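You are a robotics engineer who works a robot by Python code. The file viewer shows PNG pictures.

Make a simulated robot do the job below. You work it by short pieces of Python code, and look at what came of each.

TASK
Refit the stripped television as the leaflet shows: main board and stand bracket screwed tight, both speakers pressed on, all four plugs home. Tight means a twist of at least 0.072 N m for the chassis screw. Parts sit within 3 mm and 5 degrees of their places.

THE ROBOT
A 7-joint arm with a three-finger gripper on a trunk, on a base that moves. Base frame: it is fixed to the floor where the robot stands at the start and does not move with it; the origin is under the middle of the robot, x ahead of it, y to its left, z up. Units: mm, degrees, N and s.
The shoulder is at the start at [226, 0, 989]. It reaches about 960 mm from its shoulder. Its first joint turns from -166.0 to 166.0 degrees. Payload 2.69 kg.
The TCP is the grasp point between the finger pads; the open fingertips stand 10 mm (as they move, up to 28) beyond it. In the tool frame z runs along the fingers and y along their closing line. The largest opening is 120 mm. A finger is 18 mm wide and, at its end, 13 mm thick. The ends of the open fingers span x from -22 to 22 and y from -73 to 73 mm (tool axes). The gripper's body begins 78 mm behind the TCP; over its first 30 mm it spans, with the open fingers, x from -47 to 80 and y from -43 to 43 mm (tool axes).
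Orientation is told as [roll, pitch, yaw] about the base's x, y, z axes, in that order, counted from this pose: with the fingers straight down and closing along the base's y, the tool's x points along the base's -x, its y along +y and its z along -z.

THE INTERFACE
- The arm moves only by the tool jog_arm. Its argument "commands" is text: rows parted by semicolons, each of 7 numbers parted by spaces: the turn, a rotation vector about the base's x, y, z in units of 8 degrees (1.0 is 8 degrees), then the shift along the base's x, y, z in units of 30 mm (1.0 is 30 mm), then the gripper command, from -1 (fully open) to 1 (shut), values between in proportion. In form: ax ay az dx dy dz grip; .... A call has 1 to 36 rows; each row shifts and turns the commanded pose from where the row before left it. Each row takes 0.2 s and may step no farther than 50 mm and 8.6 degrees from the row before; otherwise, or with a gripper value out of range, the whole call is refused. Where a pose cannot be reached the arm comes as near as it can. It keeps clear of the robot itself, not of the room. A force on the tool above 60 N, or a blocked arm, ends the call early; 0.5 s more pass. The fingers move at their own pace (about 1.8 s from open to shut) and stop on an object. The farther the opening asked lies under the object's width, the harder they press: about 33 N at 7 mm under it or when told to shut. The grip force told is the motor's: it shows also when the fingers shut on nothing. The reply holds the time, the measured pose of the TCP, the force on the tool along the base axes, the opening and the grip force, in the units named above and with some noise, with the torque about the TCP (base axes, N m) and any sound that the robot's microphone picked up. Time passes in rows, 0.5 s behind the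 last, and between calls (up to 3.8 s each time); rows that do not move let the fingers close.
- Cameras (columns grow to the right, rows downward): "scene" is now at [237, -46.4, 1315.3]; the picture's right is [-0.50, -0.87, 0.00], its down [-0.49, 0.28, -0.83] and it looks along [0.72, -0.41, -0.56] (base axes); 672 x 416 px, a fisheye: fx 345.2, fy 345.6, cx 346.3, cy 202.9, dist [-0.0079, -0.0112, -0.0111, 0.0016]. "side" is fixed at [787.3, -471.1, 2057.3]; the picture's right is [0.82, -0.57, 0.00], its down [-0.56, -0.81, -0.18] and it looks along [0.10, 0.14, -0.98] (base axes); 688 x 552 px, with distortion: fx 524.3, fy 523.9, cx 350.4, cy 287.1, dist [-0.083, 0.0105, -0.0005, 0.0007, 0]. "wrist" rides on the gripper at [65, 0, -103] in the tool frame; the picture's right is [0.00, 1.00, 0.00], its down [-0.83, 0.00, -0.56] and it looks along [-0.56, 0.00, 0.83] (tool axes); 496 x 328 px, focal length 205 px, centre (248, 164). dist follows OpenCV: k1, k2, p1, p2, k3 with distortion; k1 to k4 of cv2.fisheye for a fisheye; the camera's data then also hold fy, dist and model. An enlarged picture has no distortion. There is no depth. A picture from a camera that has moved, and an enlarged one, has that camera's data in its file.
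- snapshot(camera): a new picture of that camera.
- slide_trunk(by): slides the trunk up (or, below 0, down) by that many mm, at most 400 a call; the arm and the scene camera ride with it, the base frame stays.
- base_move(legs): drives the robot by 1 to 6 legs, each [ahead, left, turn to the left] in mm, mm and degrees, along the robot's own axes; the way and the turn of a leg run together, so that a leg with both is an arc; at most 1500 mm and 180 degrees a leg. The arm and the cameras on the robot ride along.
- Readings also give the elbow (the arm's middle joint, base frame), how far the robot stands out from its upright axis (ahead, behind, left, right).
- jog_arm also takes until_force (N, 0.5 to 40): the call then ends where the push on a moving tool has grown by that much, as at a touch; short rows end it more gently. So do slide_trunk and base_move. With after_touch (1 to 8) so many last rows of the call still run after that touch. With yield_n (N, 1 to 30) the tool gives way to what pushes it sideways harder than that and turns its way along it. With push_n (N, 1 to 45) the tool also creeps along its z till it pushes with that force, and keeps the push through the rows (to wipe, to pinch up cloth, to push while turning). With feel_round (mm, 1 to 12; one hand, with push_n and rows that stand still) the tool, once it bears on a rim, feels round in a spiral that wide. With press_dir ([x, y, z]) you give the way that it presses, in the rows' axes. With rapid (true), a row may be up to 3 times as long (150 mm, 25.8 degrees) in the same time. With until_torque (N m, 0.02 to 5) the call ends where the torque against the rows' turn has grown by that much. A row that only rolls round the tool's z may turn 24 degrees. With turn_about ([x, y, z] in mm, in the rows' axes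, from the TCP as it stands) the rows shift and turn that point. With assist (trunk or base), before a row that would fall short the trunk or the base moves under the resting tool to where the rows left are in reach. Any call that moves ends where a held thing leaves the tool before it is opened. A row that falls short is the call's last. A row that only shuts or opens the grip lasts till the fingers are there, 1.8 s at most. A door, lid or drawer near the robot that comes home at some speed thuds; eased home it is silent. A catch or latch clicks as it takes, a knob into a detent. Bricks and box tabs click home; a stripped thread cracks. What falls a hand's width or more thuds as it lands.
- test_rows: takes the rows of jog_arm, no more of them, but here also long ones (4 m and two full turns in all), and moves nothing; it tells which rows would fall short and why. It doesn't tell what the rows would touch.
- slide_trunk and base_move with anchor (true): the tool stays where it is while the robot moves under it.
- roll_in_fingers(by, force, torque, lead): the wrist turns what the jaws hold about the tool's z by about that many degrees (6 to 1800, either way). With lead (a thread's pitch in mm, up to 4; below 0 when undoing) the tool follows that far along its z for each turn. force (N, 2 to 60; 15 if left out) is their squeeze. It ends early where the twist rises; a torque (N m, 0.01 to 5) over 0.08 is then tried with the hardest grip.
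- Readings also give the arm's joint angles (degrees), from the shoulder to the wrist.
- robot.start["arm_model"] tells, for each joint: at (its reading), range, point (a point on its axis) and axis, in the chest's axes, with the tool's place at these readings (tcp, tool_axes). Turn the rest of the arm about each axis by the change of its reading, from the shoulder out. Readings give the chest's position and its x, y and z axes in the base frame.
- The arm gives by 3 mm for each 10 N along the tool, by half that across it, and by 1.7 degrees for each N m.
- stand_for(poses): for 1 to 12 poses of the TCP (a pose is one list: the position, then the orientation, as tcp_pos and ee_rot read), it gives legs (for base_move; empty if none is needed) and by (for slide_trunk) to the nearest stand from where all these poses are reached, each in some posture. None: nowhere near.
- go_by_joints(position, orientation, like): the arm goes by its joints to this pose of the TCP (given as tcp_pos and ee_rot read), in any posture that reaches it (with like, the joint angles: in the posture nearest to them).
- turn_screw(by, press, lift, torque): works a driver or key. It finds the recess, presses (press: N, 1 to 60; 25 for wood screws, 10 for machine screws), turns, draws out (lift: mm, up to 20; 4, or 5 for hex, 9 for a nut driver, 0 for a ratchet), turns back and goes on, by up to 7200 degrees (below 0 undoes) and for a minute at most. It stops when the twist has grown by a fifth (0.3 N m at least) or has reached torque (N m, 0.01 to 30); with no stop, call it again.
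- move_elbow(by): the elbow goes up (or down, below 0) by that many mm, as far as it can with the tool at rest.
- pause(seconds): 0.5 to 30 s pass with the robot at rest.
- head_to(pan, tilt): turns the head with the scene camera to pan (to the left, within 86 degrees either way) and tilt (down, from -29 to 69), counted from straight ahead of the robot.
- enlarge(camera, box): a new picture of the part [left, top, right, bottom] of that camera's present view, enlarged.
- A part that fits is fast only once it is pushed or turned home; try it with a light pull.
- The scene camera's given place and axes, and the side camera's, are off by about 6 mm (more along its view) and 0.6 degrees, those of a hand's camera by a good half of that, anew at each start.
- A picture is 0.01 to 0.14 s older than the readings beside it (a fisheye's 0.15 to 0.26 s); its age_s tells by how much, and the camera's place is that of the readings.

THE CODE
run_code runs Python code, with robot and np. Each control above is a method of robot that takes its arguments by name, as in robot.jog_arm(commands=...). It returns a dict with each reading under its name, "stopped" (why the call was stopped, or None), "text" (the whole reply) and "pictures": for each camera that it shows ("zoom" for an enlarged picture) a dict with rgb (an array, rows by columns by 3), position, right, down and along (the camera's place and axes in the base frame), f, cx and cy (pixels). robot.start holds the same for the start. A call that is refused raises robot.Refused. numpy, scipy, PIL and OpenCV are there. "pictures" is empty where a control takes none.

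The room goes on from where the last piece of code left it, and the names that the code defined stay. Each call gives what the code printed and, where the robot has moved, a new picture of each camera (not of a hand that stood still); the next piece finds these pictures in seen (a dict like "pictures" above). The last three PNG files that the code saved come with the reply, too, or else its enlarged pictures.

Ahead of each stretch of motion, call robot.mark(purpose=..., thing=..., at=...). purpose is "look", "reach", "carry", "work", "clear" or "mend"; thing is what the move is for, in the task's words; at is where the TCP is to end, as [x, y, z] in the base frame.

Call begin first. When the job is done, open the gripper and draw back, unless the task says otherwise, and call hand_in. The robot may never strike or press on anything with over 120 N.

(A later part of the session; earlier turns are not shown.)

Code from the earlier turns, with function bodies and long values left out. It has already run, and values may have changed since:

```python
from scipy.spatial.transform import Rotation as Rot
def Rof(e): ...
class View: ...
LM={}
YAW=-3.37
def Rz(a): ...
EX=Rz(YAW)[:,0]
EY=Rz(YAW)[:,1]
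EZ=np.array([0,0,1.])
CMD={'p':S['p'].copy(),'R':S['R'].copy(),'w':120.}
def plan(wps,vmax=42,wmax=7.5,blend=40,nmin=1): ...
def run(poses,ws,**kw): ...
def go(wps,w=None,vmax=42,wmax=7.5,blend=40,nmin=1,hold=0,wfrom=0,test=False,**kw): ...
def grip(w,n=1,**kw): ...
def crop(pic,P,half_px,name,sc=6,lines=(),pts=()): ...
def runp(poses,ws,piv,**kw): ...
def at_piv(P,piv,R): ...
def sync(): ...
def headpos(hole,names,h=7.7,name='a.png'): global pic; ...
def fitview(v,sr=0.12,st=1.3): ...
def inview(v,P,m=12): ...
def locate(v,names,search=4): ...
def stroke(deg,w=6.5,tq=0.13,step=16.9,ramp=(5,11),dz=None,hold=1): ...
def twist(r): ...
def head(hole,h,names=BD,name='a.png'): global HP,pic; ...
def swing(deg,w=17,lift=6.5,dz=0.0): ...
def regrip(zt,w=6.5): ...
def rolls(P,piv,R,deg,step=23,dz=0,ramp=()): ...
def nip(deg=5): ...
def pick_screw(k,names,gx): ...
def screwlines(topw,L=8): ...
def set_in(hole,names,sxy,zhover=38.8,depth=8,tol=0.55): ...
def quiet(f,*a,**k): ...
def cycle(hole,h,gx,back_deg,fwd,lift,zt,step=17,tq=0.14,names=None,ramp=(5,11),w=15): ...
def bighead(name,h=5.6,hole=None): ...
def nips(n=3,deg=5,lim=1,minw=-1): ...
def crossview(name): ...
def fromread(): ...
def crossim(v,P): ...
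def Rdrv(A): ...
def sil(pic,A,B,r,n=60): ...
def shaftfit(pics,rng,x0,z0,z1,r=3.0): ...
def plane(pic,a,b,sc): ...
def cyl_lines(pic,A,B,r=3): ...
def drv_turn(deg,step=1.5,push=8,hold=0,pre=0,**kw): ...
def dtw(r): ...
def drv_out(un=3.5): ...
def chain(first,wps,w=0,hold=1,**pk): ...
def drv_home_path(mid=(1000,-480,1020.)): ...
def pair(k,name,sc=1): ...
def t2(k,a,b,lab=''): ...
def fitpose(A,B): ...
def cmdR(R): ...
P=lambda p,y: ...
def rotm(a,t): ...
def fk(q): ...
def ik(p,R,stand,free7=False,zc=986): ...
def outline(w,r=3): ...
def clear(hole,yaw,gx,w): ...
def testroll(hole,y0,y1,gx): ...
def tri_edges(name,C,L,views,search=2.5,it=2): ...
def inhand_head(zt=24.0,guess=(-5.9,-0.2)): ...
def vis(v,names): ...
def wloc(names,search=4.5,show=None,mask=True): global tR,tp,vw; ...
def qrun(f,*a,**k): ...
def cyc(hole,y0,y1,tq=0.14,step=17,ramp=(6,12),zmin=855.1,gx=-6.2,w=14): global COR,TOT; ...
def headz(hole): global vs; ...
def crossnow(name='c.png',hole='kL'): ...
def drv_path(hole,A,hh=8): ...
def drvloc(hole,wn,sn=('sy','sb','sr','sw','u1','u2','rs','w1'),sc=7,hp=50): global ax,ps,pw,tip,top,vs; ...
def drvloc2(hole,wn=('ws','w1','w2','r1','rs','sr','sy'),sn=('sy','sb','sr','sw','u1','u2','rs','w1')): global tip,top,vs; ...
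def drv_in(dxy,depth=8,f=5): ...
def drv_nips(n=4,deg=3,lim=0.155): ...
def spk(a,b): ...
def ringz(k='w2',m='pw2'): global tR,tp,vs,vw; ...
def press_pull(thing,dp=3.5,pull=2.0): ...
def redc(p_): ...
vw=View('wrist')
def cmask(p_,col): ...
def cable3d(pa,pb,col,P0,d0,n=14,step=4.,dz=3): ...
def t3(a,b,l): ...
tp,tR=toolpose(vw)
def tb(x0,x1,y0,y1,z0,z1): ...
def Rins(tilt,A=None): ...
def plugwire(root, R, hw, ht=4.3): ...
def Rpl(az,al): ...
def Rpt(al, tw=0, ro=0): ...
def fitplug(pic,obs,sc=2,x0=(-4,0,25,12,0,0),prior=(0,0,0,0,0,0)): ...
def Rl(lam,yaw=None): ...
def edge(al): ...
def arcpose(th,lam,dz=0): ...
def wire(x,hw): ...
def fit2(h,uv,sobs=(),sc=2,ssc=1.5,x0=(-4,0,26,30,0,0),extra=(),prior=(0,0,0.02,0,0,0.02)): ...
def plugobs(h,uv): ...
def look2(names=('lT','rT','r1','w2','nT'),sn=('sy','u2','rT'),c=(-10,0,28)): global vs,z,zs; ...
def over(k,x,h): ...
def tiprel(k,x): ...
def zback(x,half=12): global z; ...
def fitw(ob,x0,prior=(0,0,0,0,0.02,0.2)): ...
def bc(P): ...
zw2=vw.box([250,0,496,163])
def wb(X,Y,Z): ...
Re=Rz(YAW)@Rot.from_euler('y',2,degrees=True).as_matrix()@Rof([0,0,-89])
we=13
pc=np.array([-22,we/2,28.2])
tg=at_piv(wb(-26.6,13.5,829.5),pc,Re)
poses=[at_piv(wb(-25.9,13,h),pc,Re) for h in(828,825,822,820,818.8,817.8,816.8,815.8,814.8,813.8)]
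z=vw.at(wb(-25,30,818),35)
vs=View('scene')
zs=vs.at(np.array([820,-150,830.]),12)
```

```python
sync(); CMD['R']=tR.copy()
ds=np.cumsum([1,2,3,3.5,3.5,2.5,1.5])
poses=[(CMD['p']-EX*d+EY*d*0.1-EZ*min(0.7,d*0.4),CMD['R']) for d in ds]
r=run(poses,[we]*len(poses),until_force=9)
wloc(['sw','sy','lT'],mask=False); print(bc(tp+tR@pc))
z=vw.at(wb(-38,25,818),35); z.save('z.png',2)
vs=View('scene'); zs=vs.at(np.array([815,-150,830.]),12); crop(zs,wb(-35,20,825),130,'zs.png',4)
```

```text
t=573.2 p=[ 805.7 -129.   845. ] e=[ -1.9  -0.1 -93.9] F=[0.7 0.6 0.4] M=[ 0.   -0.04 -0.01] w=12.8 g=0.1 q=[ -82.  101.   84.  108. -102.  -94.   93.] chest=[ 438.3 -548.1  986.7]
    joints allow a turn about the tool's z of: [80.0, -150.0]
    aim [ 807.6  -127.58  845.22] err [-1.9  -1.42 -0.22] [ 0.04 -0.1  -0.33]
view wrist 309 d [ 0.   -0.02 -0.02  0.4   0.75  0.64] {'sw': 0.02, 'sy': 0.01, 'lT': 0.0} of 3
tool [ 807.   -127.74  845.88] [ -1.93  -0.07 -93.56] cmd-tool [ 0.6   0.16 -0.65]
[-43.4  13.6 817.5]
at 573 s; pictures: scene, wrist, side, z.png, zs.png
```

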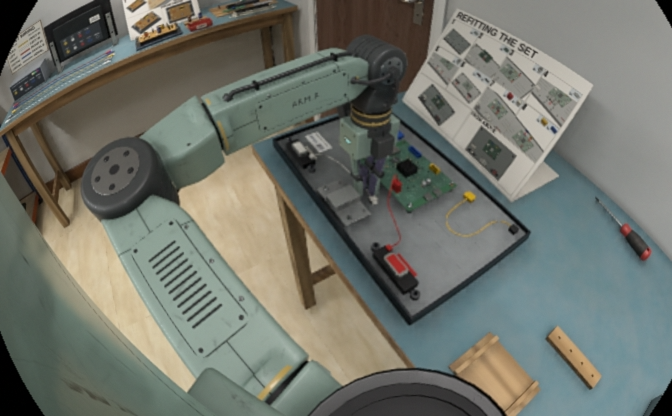

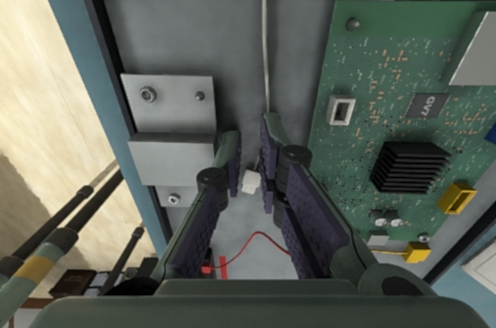

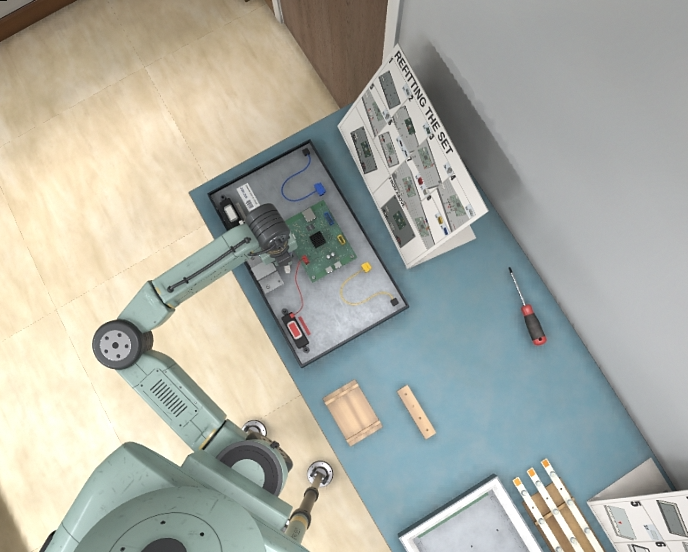

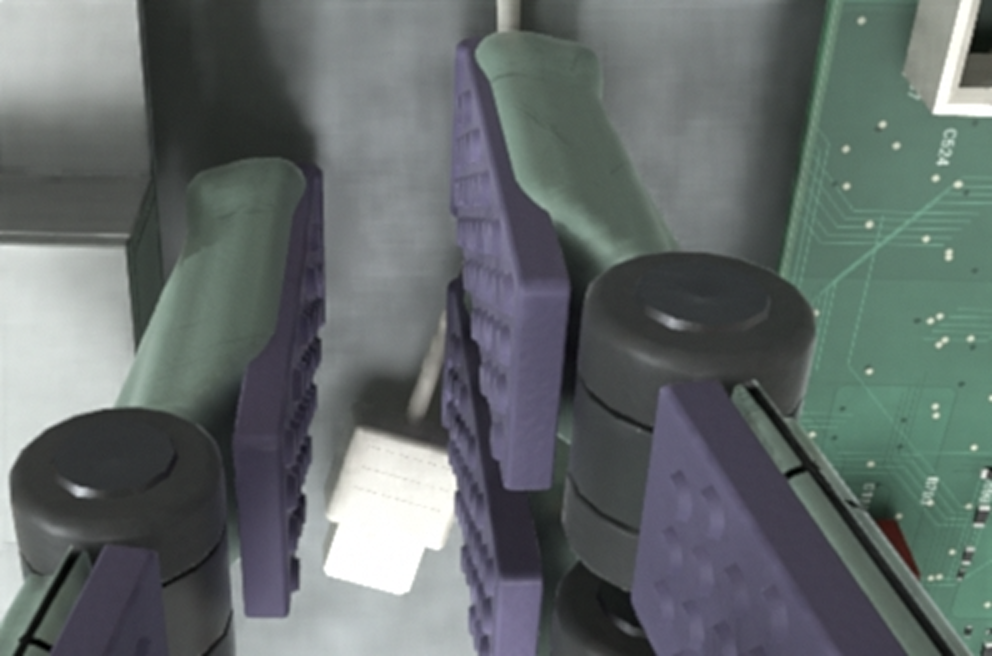

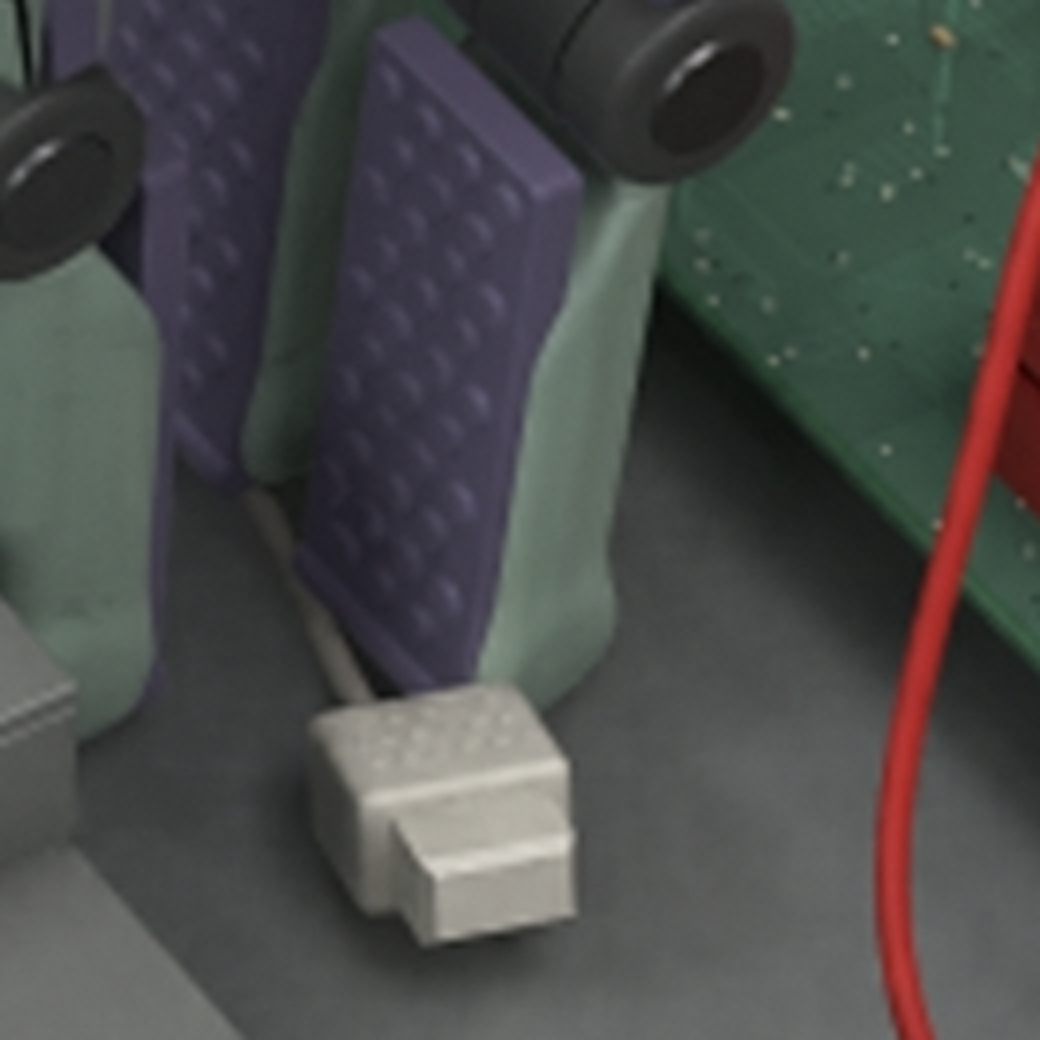

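```python
print(bc(z.onz(414,420,818.9,2)),bc(z.onz(357,428,823,2)),bc(z.onz(327,516,825,2)),bc(z.onz(440,549,825,2)))
sync(); CMD['R']=tR.copy()
Rg=Rof([0,0,YAW-104]); rt=np.array([-3.3,0,26.3])
tg=at_piv(wb(-46,11.5,818.9+9),rt,Rg)
robot.mark(purpose='reach',thing='white plug',at=[float(x) for x in tg[0]-EZ*9])
poses=plan([(CMD['p']+EZ*11+EX*2,CMD['R']),tg],blend=5,nmin=7); poses+=[poses[-1]]
r=run(poses,[we]*3+[21.5]*(len(poses)-3))
wloc(['sw','sy','lT'],mask=False)
z=vw.at(wb(-48,8,820),28); z.save('z.png',2)
vs=View('scene'); locate(vs,['nT','rT','u2']); zs=vs.at(np.array([815,-150,830.]),12); zs.save('zs.png',1.5)
```

```text
[-46.7  14.1 818.9] [-52.9  15.7 823. ] [-56.   5. 825.] [-43.3   0.7 825. ]
t=575.1 p=[ 809.  -148.5  853.9] e=[   0.2   -0.2 -108.6] F=[ 0.2 -0.4  0. ] M=[0.   0.03 0.  ] w=21.7 g=0.0 q=[ -83.  100.   81.  111. -102.  -95.  105.] chest=[ 438.3 -548.1  987.3]
    joints allow a turn about the tool's z of: [60.0, -150.0]
    aim [ 809.51 -148.8   854.2 ] err [-0.51  0.3  -0.3 ] [-0.25 -0.13 -0.1 ]
view wrist 311 d [ 0.04  0.   -0.02  0.15  1.67  0.28] {'sw': 0.01, 'lT': 0.0} of 2
tool [ 809.41 -147.14  854.43] [   0.06   -0.22 -108.31] cmd-tool [ 0.1  -1.66 -0.23]
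view scene 312 d [ 0.04 -0.11 -0.02  1.82  0.45 -0.27] {'nT': 0.09, 'rT': 0.03, 'u2': 0.1} of 3
at 575 s; pictures: scene, wrist, side, z.png, zs.png
```

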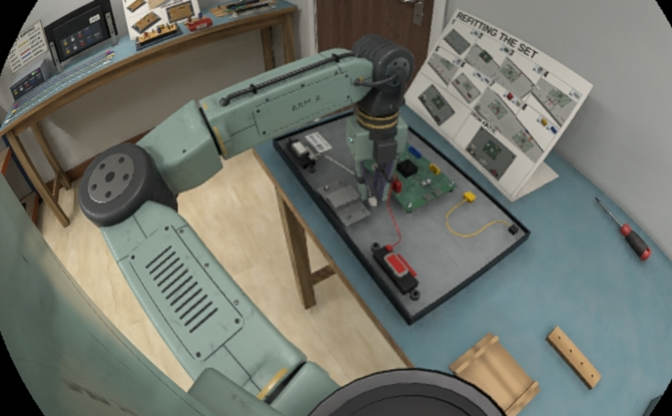

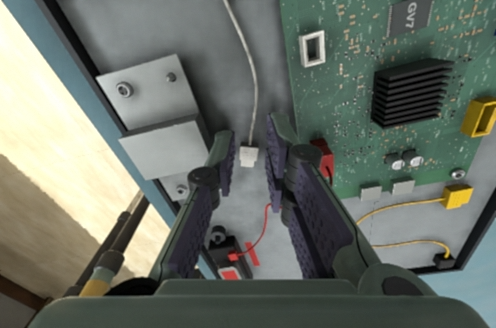

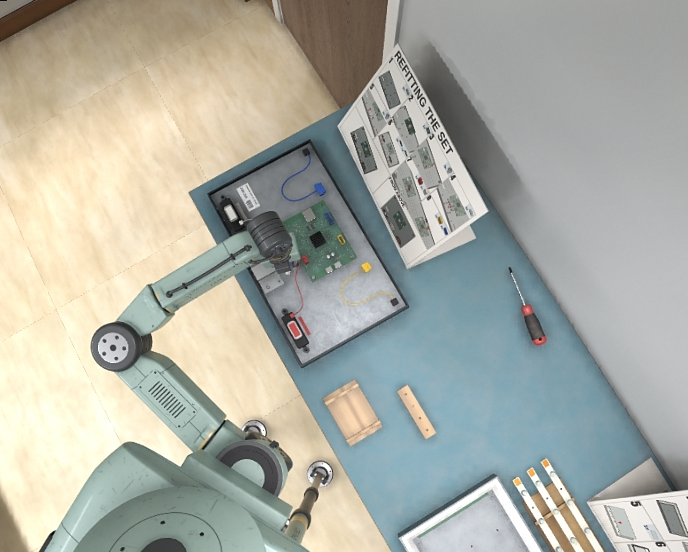

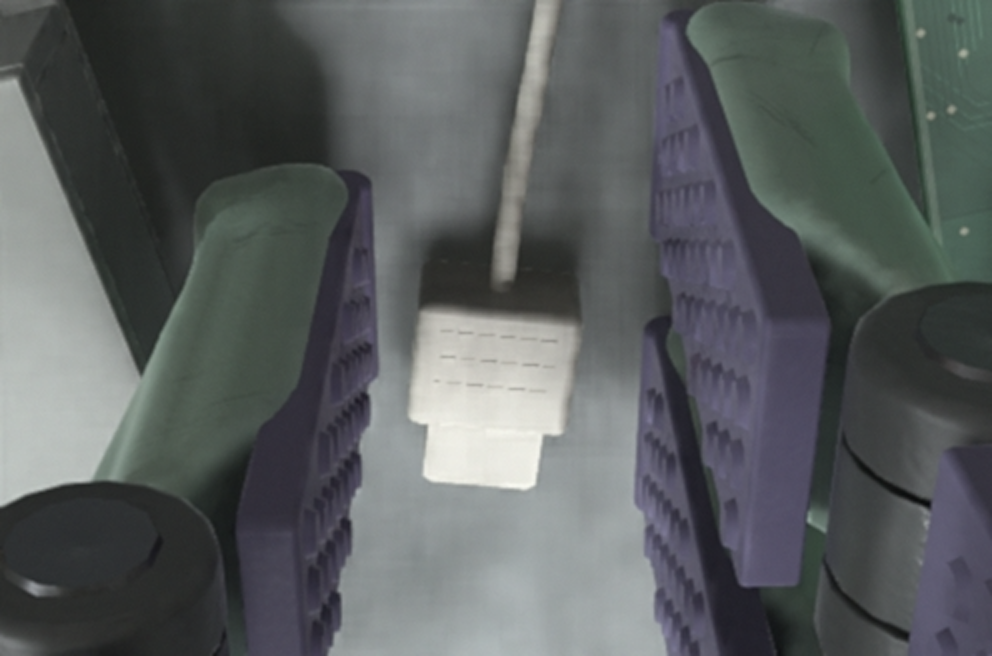

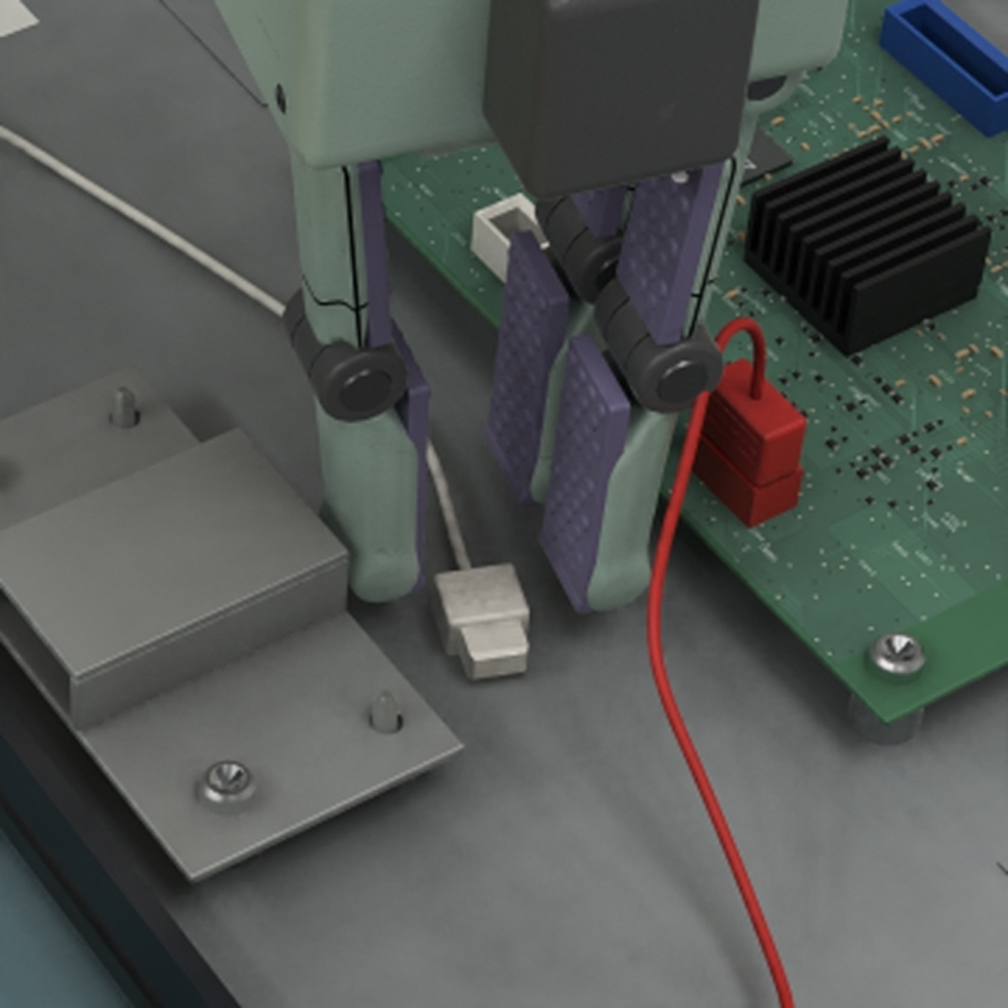

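```python
a=z.onz(419,308,823.2,2); b=z.onz(582,319,823.2,2); c=z.onz(408,424,823.2,2); d=z.onz(564,437,823.2,2)
n_=(c+d-a-b)/2; az=np.degrees(np.arctan2(n_[1],n_[0])); az2=np.degrees(np.arctan2((b-a)[1],(b-a)[0]))-90
Pw=(a+b)/2-n_/np.linalg.norm(n_)*0.2; Pw[2]=818.9; print(bc(Pw),az,az2,np.linalg.norm(n_),np.linalg.norm(b-a),tR.T@(Pw-tp))
sync(); CMD['R']=tR.copy()
Rg=Rl(-3.5,-110.5); rt=np.array([-3.3,-0.5,26.4])
tg=at_piv(Pw,rt,Rg)
print([bc(tg[0]+Rg@np.array(q)).tolist() for q in[(22,24,28.3),(-9,-24,28.3),(9,-24,28.3)]])
r=go([tg],nmin=5,until_force=4)
if not r['stopped']: r=grip(11.2)
wloc(['sw','lT'],mask=False)
z=vw.at(tp+tR@np.array([-10,0,25]),22); z.save('z.png',2)
vs=View('scene'); locate(vs,['nT','rT','u2']); zs=vs.at(np.array([815,-150,830.]),12); zs.save('zs.png',1.5)
```

```text
[-47.2  11.6 818.9] -114.47006286107654 -112.99280561644966 11.68343867961975 13.63175999362664 [-4.88 -0.65 35.54]
[[-16.7, 29.0, 815.5], [-71.4, 12.5, 817.4], [-66.5, 29.8, 816.3]]
t=576.9 p=[ 809.7 -148.7  845.3] e=[   0.    -3.1 -110.8] F=[-0.4  0.3  1. ] M=[-0.04  0.    0.02] w=21.7 g=0.0 q=[ -82.   98.   82.  109. -103.  -96.  108.] chest=[ 438.3 -548.1  987.3]
    joints allow a turn about the tool's z of: [60.0, -160.0] | stopped in row 5: the force on the tool changed by as much as was asked; the commanded pose now lies on the row's line, as far along as the tool got
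    aim [ 809.44 -147.28  845.05] err [ 0.26 -1.42  0.25] [ 0.37 -0.14 -0.3 ]
view wrist 313 d [0.02 0.   0.06 0.02 1.01 0.08] {'sw': 0.01, 'lT': 0.0} of 2
tool [ 809.52 -147.86  845.51] [  -0.14   -3.07 -110.5 ] cmd-tool [ 0.18 -0.84 -0.21]
view scene 314 d [ 0.04 -0.11 -0.01  1.83  0.44 -0.31] {'nT': 0.08, 'rT': 0.03, 'u2': 0.09} of 3
at 577 s; pictures: scene, wrist, side, z.png, zs.png
```

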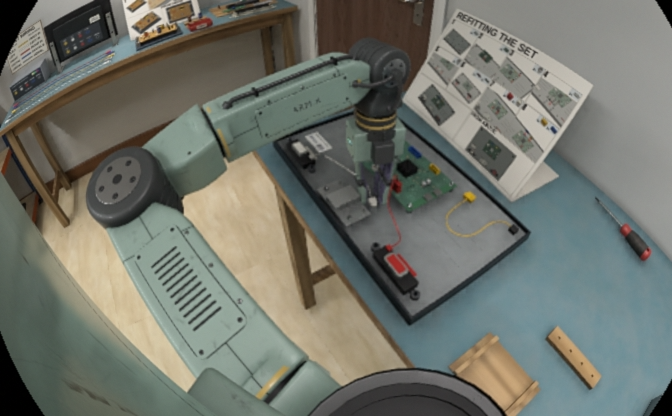

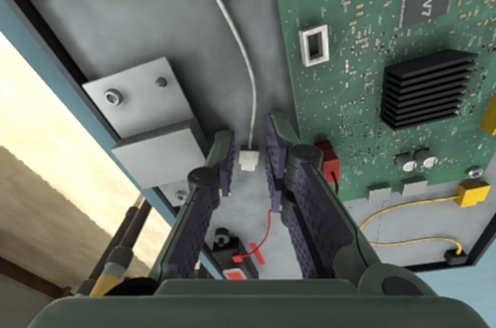

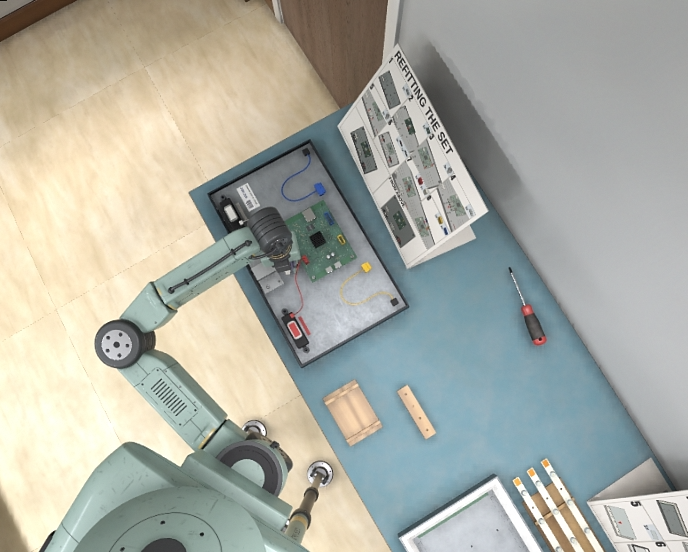

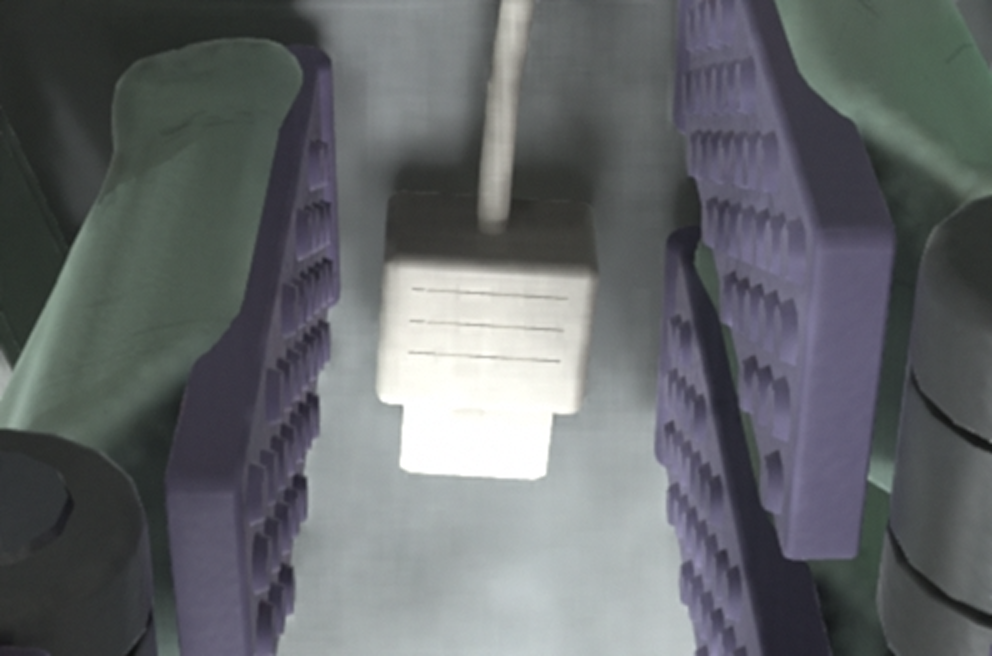

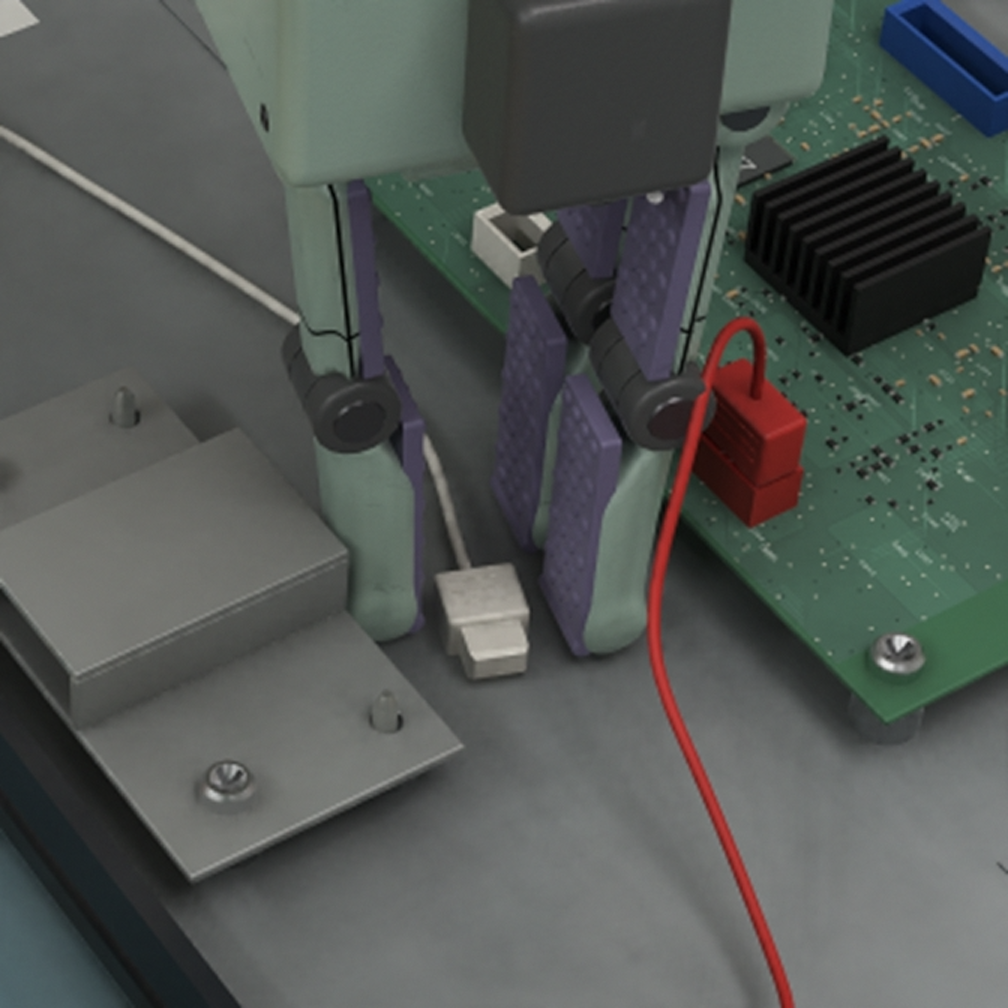

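```python
sync(); CMD['R']=tR.copy(); print(tR.T@(Pw-tp))
Rg=Rl(-2,-111.5); tg=at_piv(Pw,[-3.2,-0.2,26.6],Rg)
r=run([tg]*2,[11.2,11.2])
xp=np.array([-3.2,0,26.6,2,0,0]); e0=xp[:3]+Rpt(*xp[3:])@[19.3,0,2.8]
LAM=37
E=LM['sw']-EX*5.2+EY*3-EZ*2.7
pre=at_piv(E-EX*6+EZ*6,e0,Rl(LAM))
mid=at_piv(E-EX*18-EY*16+EZ*14,e0,Rl(26,-25))
wps=[(CMD['p']+EZ*30+EY*6,CMD['R']),mid,pre]
go(wps,vmax=30,blend=14,test=True)
wloc(['sw','lT'],mask=False)
z=vw.at(tp+tR@np.array([-10,0,25]),22); z.save('z.png',2)
```

```text
[-2.97 -0.71 26.8 ]
t=577.3 p=[ 809.7 -149.   845.5] e=[   0.1   -2.  -111.5] F=[ 0.9 -0.3  0.7] M=[ 0.   -0.02  0.01] w=14.5 g=10.0 q=[ -83.   98.   82.  110. -103.  -95.  108.] chest=[ 438.3 -548.1  987.3]
    joints allow a turn about the tool's z of: [60.0, -170.0]
    aim [ 808.95 -147.93  845.37] err [ 0.75 -1.07  0.13] [-0.04 -0.09  0.  ]
19 every row is in reach
view wrist 315 d [ 0.03 -0.01  0.28  0.84  1.29  0.71] {'sw': 0.01, 'lT': 0.01} of 2
tool [ 809.38 -148.19  845.52] [   0.18   -1.98 -111.  ] cmd-tool [-0.43  0.26 -0.15]
at 577 s; pictures: scene, wrist, side, z.png
```

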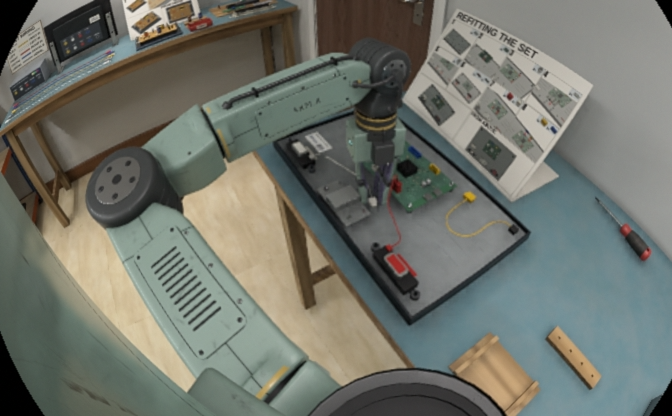

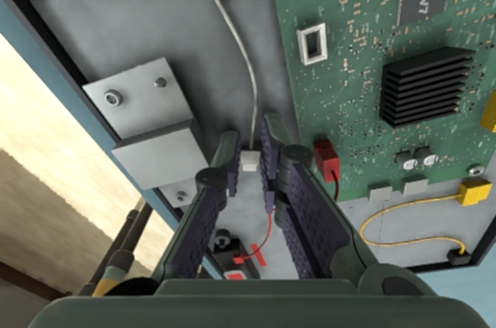

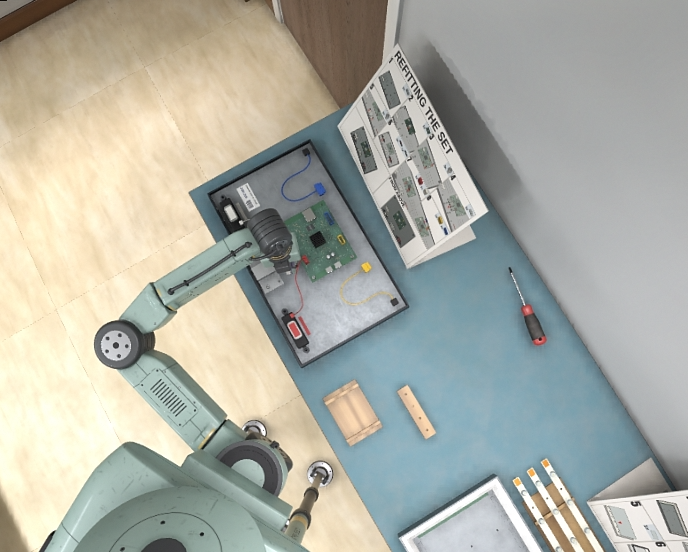

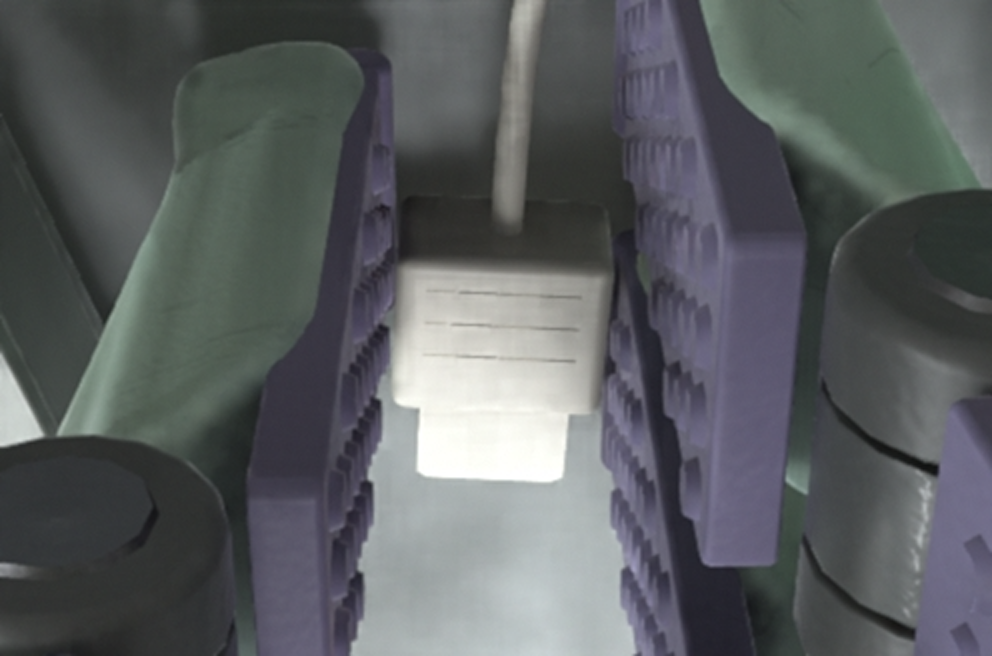

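```python
a=z.onz(396,264,823.2,2); b=z.onz(613,272,823.2,2); print(tR.T@((a+b)/2-EZ*4.3-tp))
robot.mark(purpose='carry',thing='white plug',at=[float(x) for x in pre[0]])
r=go(wps,vmax=30,blend=14,hold=1)
wloc(['sw','lT','rT','w2','r1','nT'],mask=False)
z=vw.at(tp+tR@np.array([-14,0,25]),24); z.save('z.png',2)
vs=View('scene'); zs=vs.at(LM['sw']+[-8,0,5],12); zs.save('zs.png',1.5)
```

```text
[-3.36  0.16 26.76]
t=581.5 p=[842.3 -98.3 872.2] e=[-0.2 37.1 -4.5] F=[ 0.  -0.4  0. ] M=[-0.01 -0.01 -0.01] w=14.5 g=9.8 q=[ -52.  112.  108.   76. -109. -116.   12.] chest=[ 438.3 -547.9  986.6]
    joints allow a turn about the tool's z of: [160.0, -190.0]
    aim [844.16 -97.06 873.17] err [-1.86 -1.24 -0.97] [-0.15  0.11  0.12]
view wrist 316 d [ 0.05  0.24 -0.17  0.91 -0.83  1.14] {'sw': 0.08, 'lT': 0.03, 'rT': 0.15, 'w2': 0.13, 'r1': 0.17, 'nT': 0.17} of 6
tool [844.76 -98.18 872.71] [ 0.08 37.29 -4.29] cmd-tool [-0.6   1.12  0.46]
at 581 s; pictures: scene, wrist, side, z.png, zs.png
```

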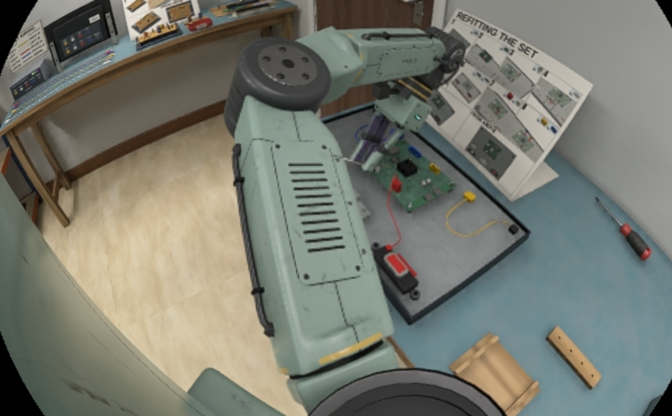

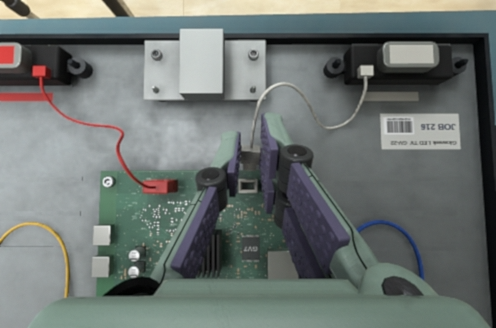

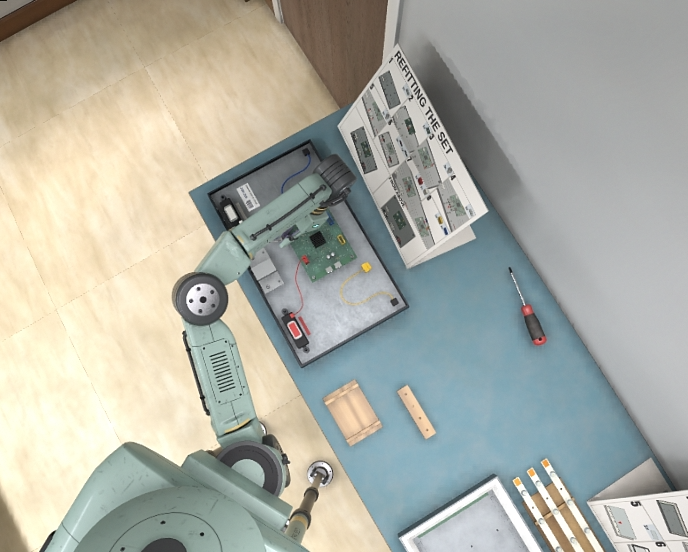

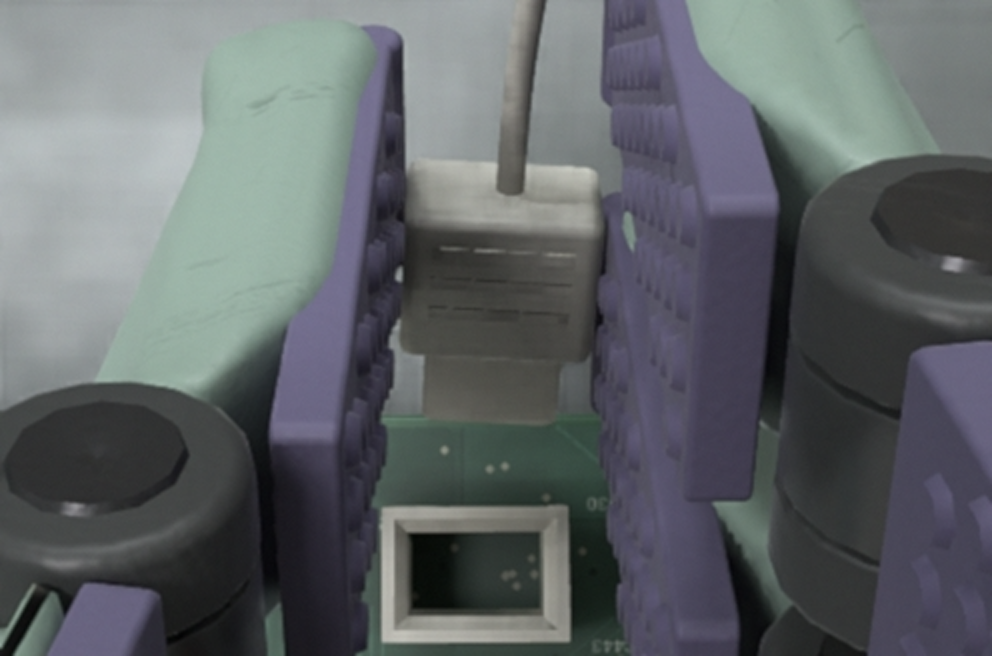

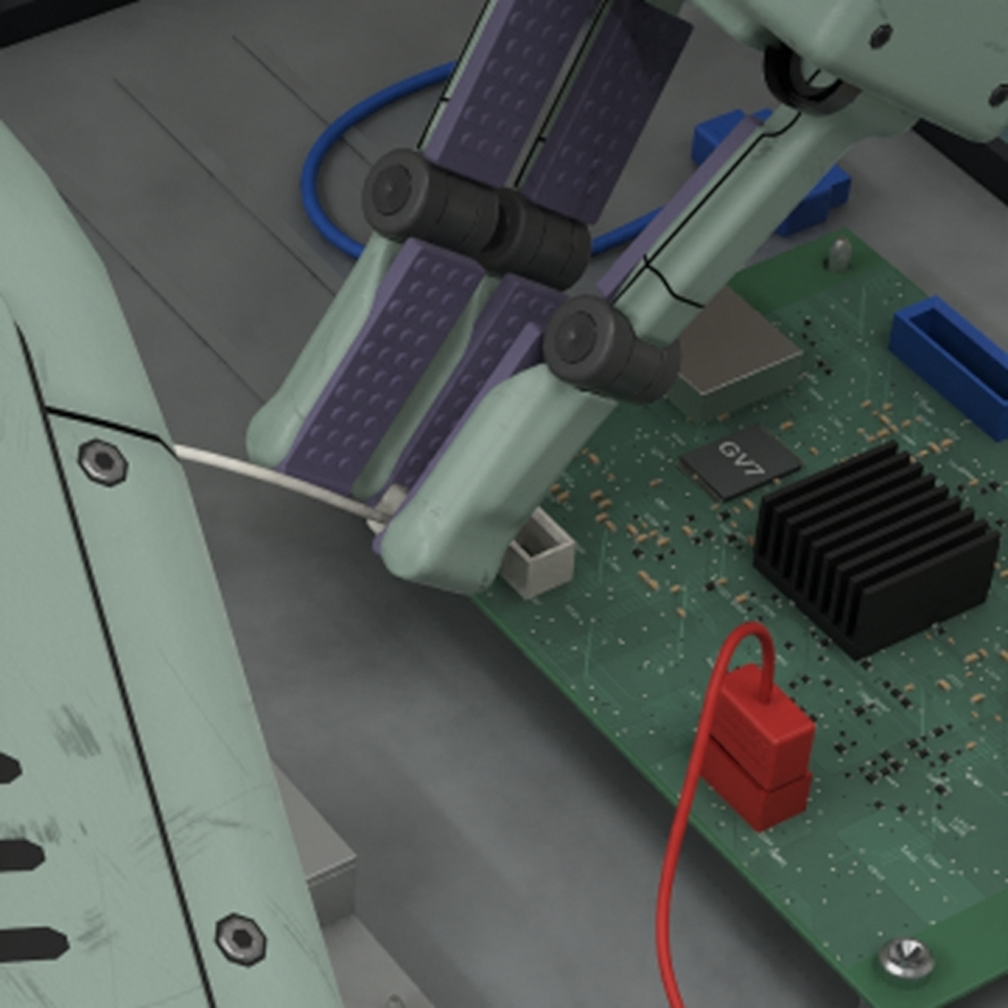

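```python
xp=np.array([-3.3,0.15,26.7,2,2,0]); pv=np.array([-5.2,0,25.2])
e0=xp[:3]+Rpt(*xp[3:])@[19.3,0,2.8]; al0=xp[3]; print(bc(tp+tR@e0),z.proj(tp+tR@e0)*2)
E=LM['sw']-EX*5.2+EY*2.7-EZ*3.3
sync(); CMD['R']=tR.copy()
a0=arcpose(al0+37,37)
poses=[(a0[0]-EX*4+EZ*3,a0[1]),(a0[0]-EX*2.5+EZ*0.3,a0[1]),(a0[0]+EX*0.5,a0[1])]
poses+=[(lambda q:(q[0]+EX*min(1.5,0.5+0.5*i),q[1]))(arcpose(al0+37+4.5*i,37-0.3*i,dz=-0.1*i)) for i in range(1,7)]
robot.mark(purpose='work',thing='white plug, turn it nose down against its socket',at=[float(x) for x in arcpose(90,33)[0]])
r=run(poses,[CMD['w']]*len(poses),until_force=11)
wloc(['lT','rT','w2','r1','nT'],mask=False)
z=vw.at(tp+tR@np.array([-12,0,26]),22); z.save('z.png',2)
vs=View('scene'); locate(vs,['sb','nT','u2']); zs=vs.at(LM['sw']+[-8,0,5],12); zs.save('zs.png',1.5)
```

```text
[-10.9  67.4 839.4] [493.69 433.37]
t=583.5 p=[854.1 -96.9 872. ] e=[ 0.  35.3 -4.4] F=[-5.1 -0.8  1.4] M=[-0.08  0.19 -0.02] w=13.9 g=9.9 q=[ -51.  112.  108.   75. -109. -114.   13.] chest=[ 438.1 -549.5  987.3]
    joints allow a turn about the tool's z of: [160.0, -190.0]
    aim [857.   -97.85 871.85] err [-2.9   0.95  0.15] [0.01 0.1  0.1 ]
view wrist 318 d [ 0.12  0.   -0.33 -0.41 -0.34  0.4 ] {'lT': 0.08, 'rT': 0.12, 'w2': 0.06, 'r1': 0.1} of 5
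tool [854.19 -96.43 871.89] [ 0.33 35.44 -4.3 ] cmd-tool [ 2.81 -1.41 -0.04]
view scene 319 d [-0.03 -0.07 -0.03  2.26  1.15 -0.01] {'sb': 0.05, 'nT': 0.08, 'u2': 0.06} of 3
at 583 s; pictures: scene, wrist, side, z.png, zs.png
```

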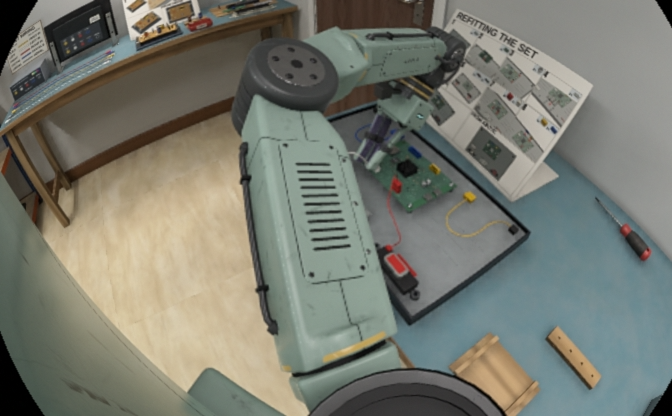

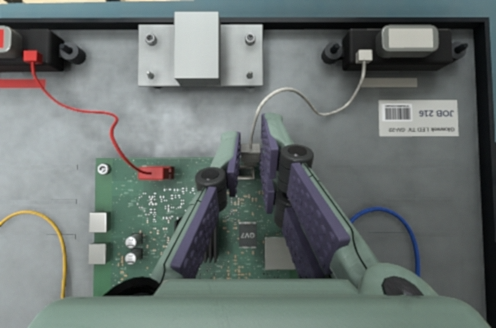

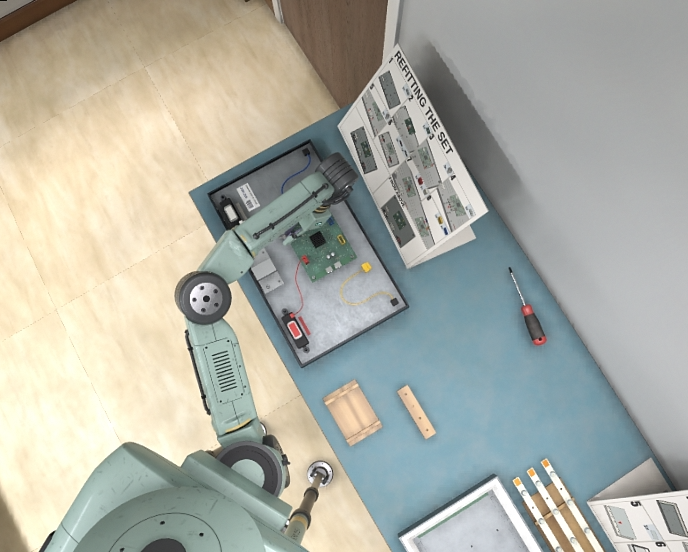

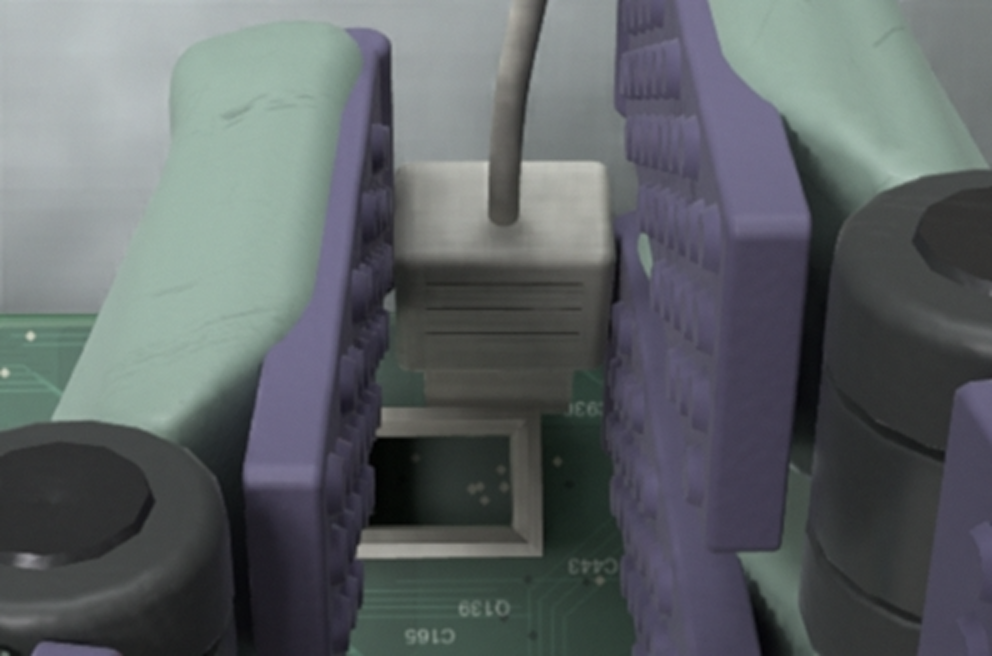

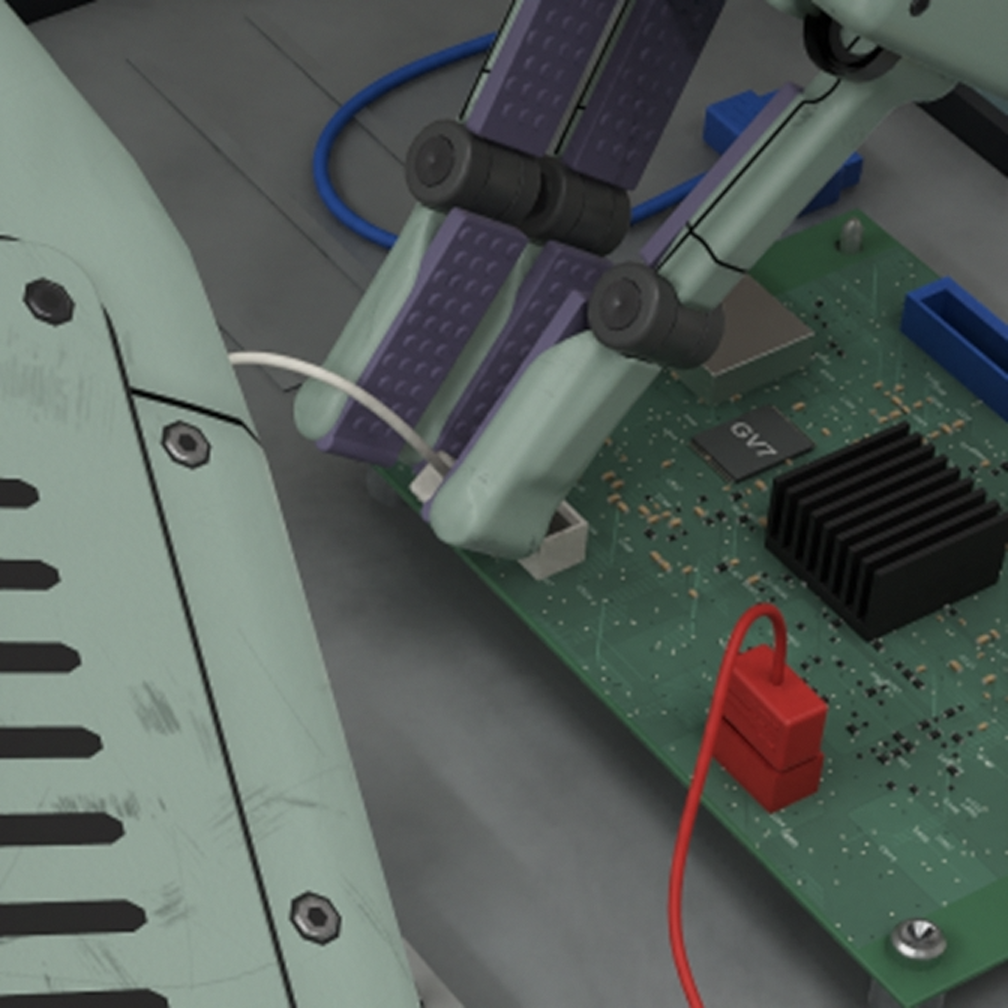

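```python
x2=fit2(6.9,[(394,264),(616,264),(397,163),(607,161),(398,369),(604,369),None,None],[((0,6.9,4.3),(442,450)),((0,6.9,-4.3),(410,485))])
x2b=fit2(6.9,[(394,264),(616,264),(397,163),(607,161),(398,369),(604,369),None,None])
z.save('b.png',2,lines=wire(x2,7))
```

```text
plug root [-3.99  0.15 28.29] al,tw,ro [21.69  0.71  1.75] rms 0.21 edge [854.41 -96.5  831.37]
plug root [-3.36  0.13 27.17] al,tw,ro [22.93  0.47  0.81] rms 0.16 edge [854.22 -96.35 832.35]
at 583 s; pictures: b.png
```

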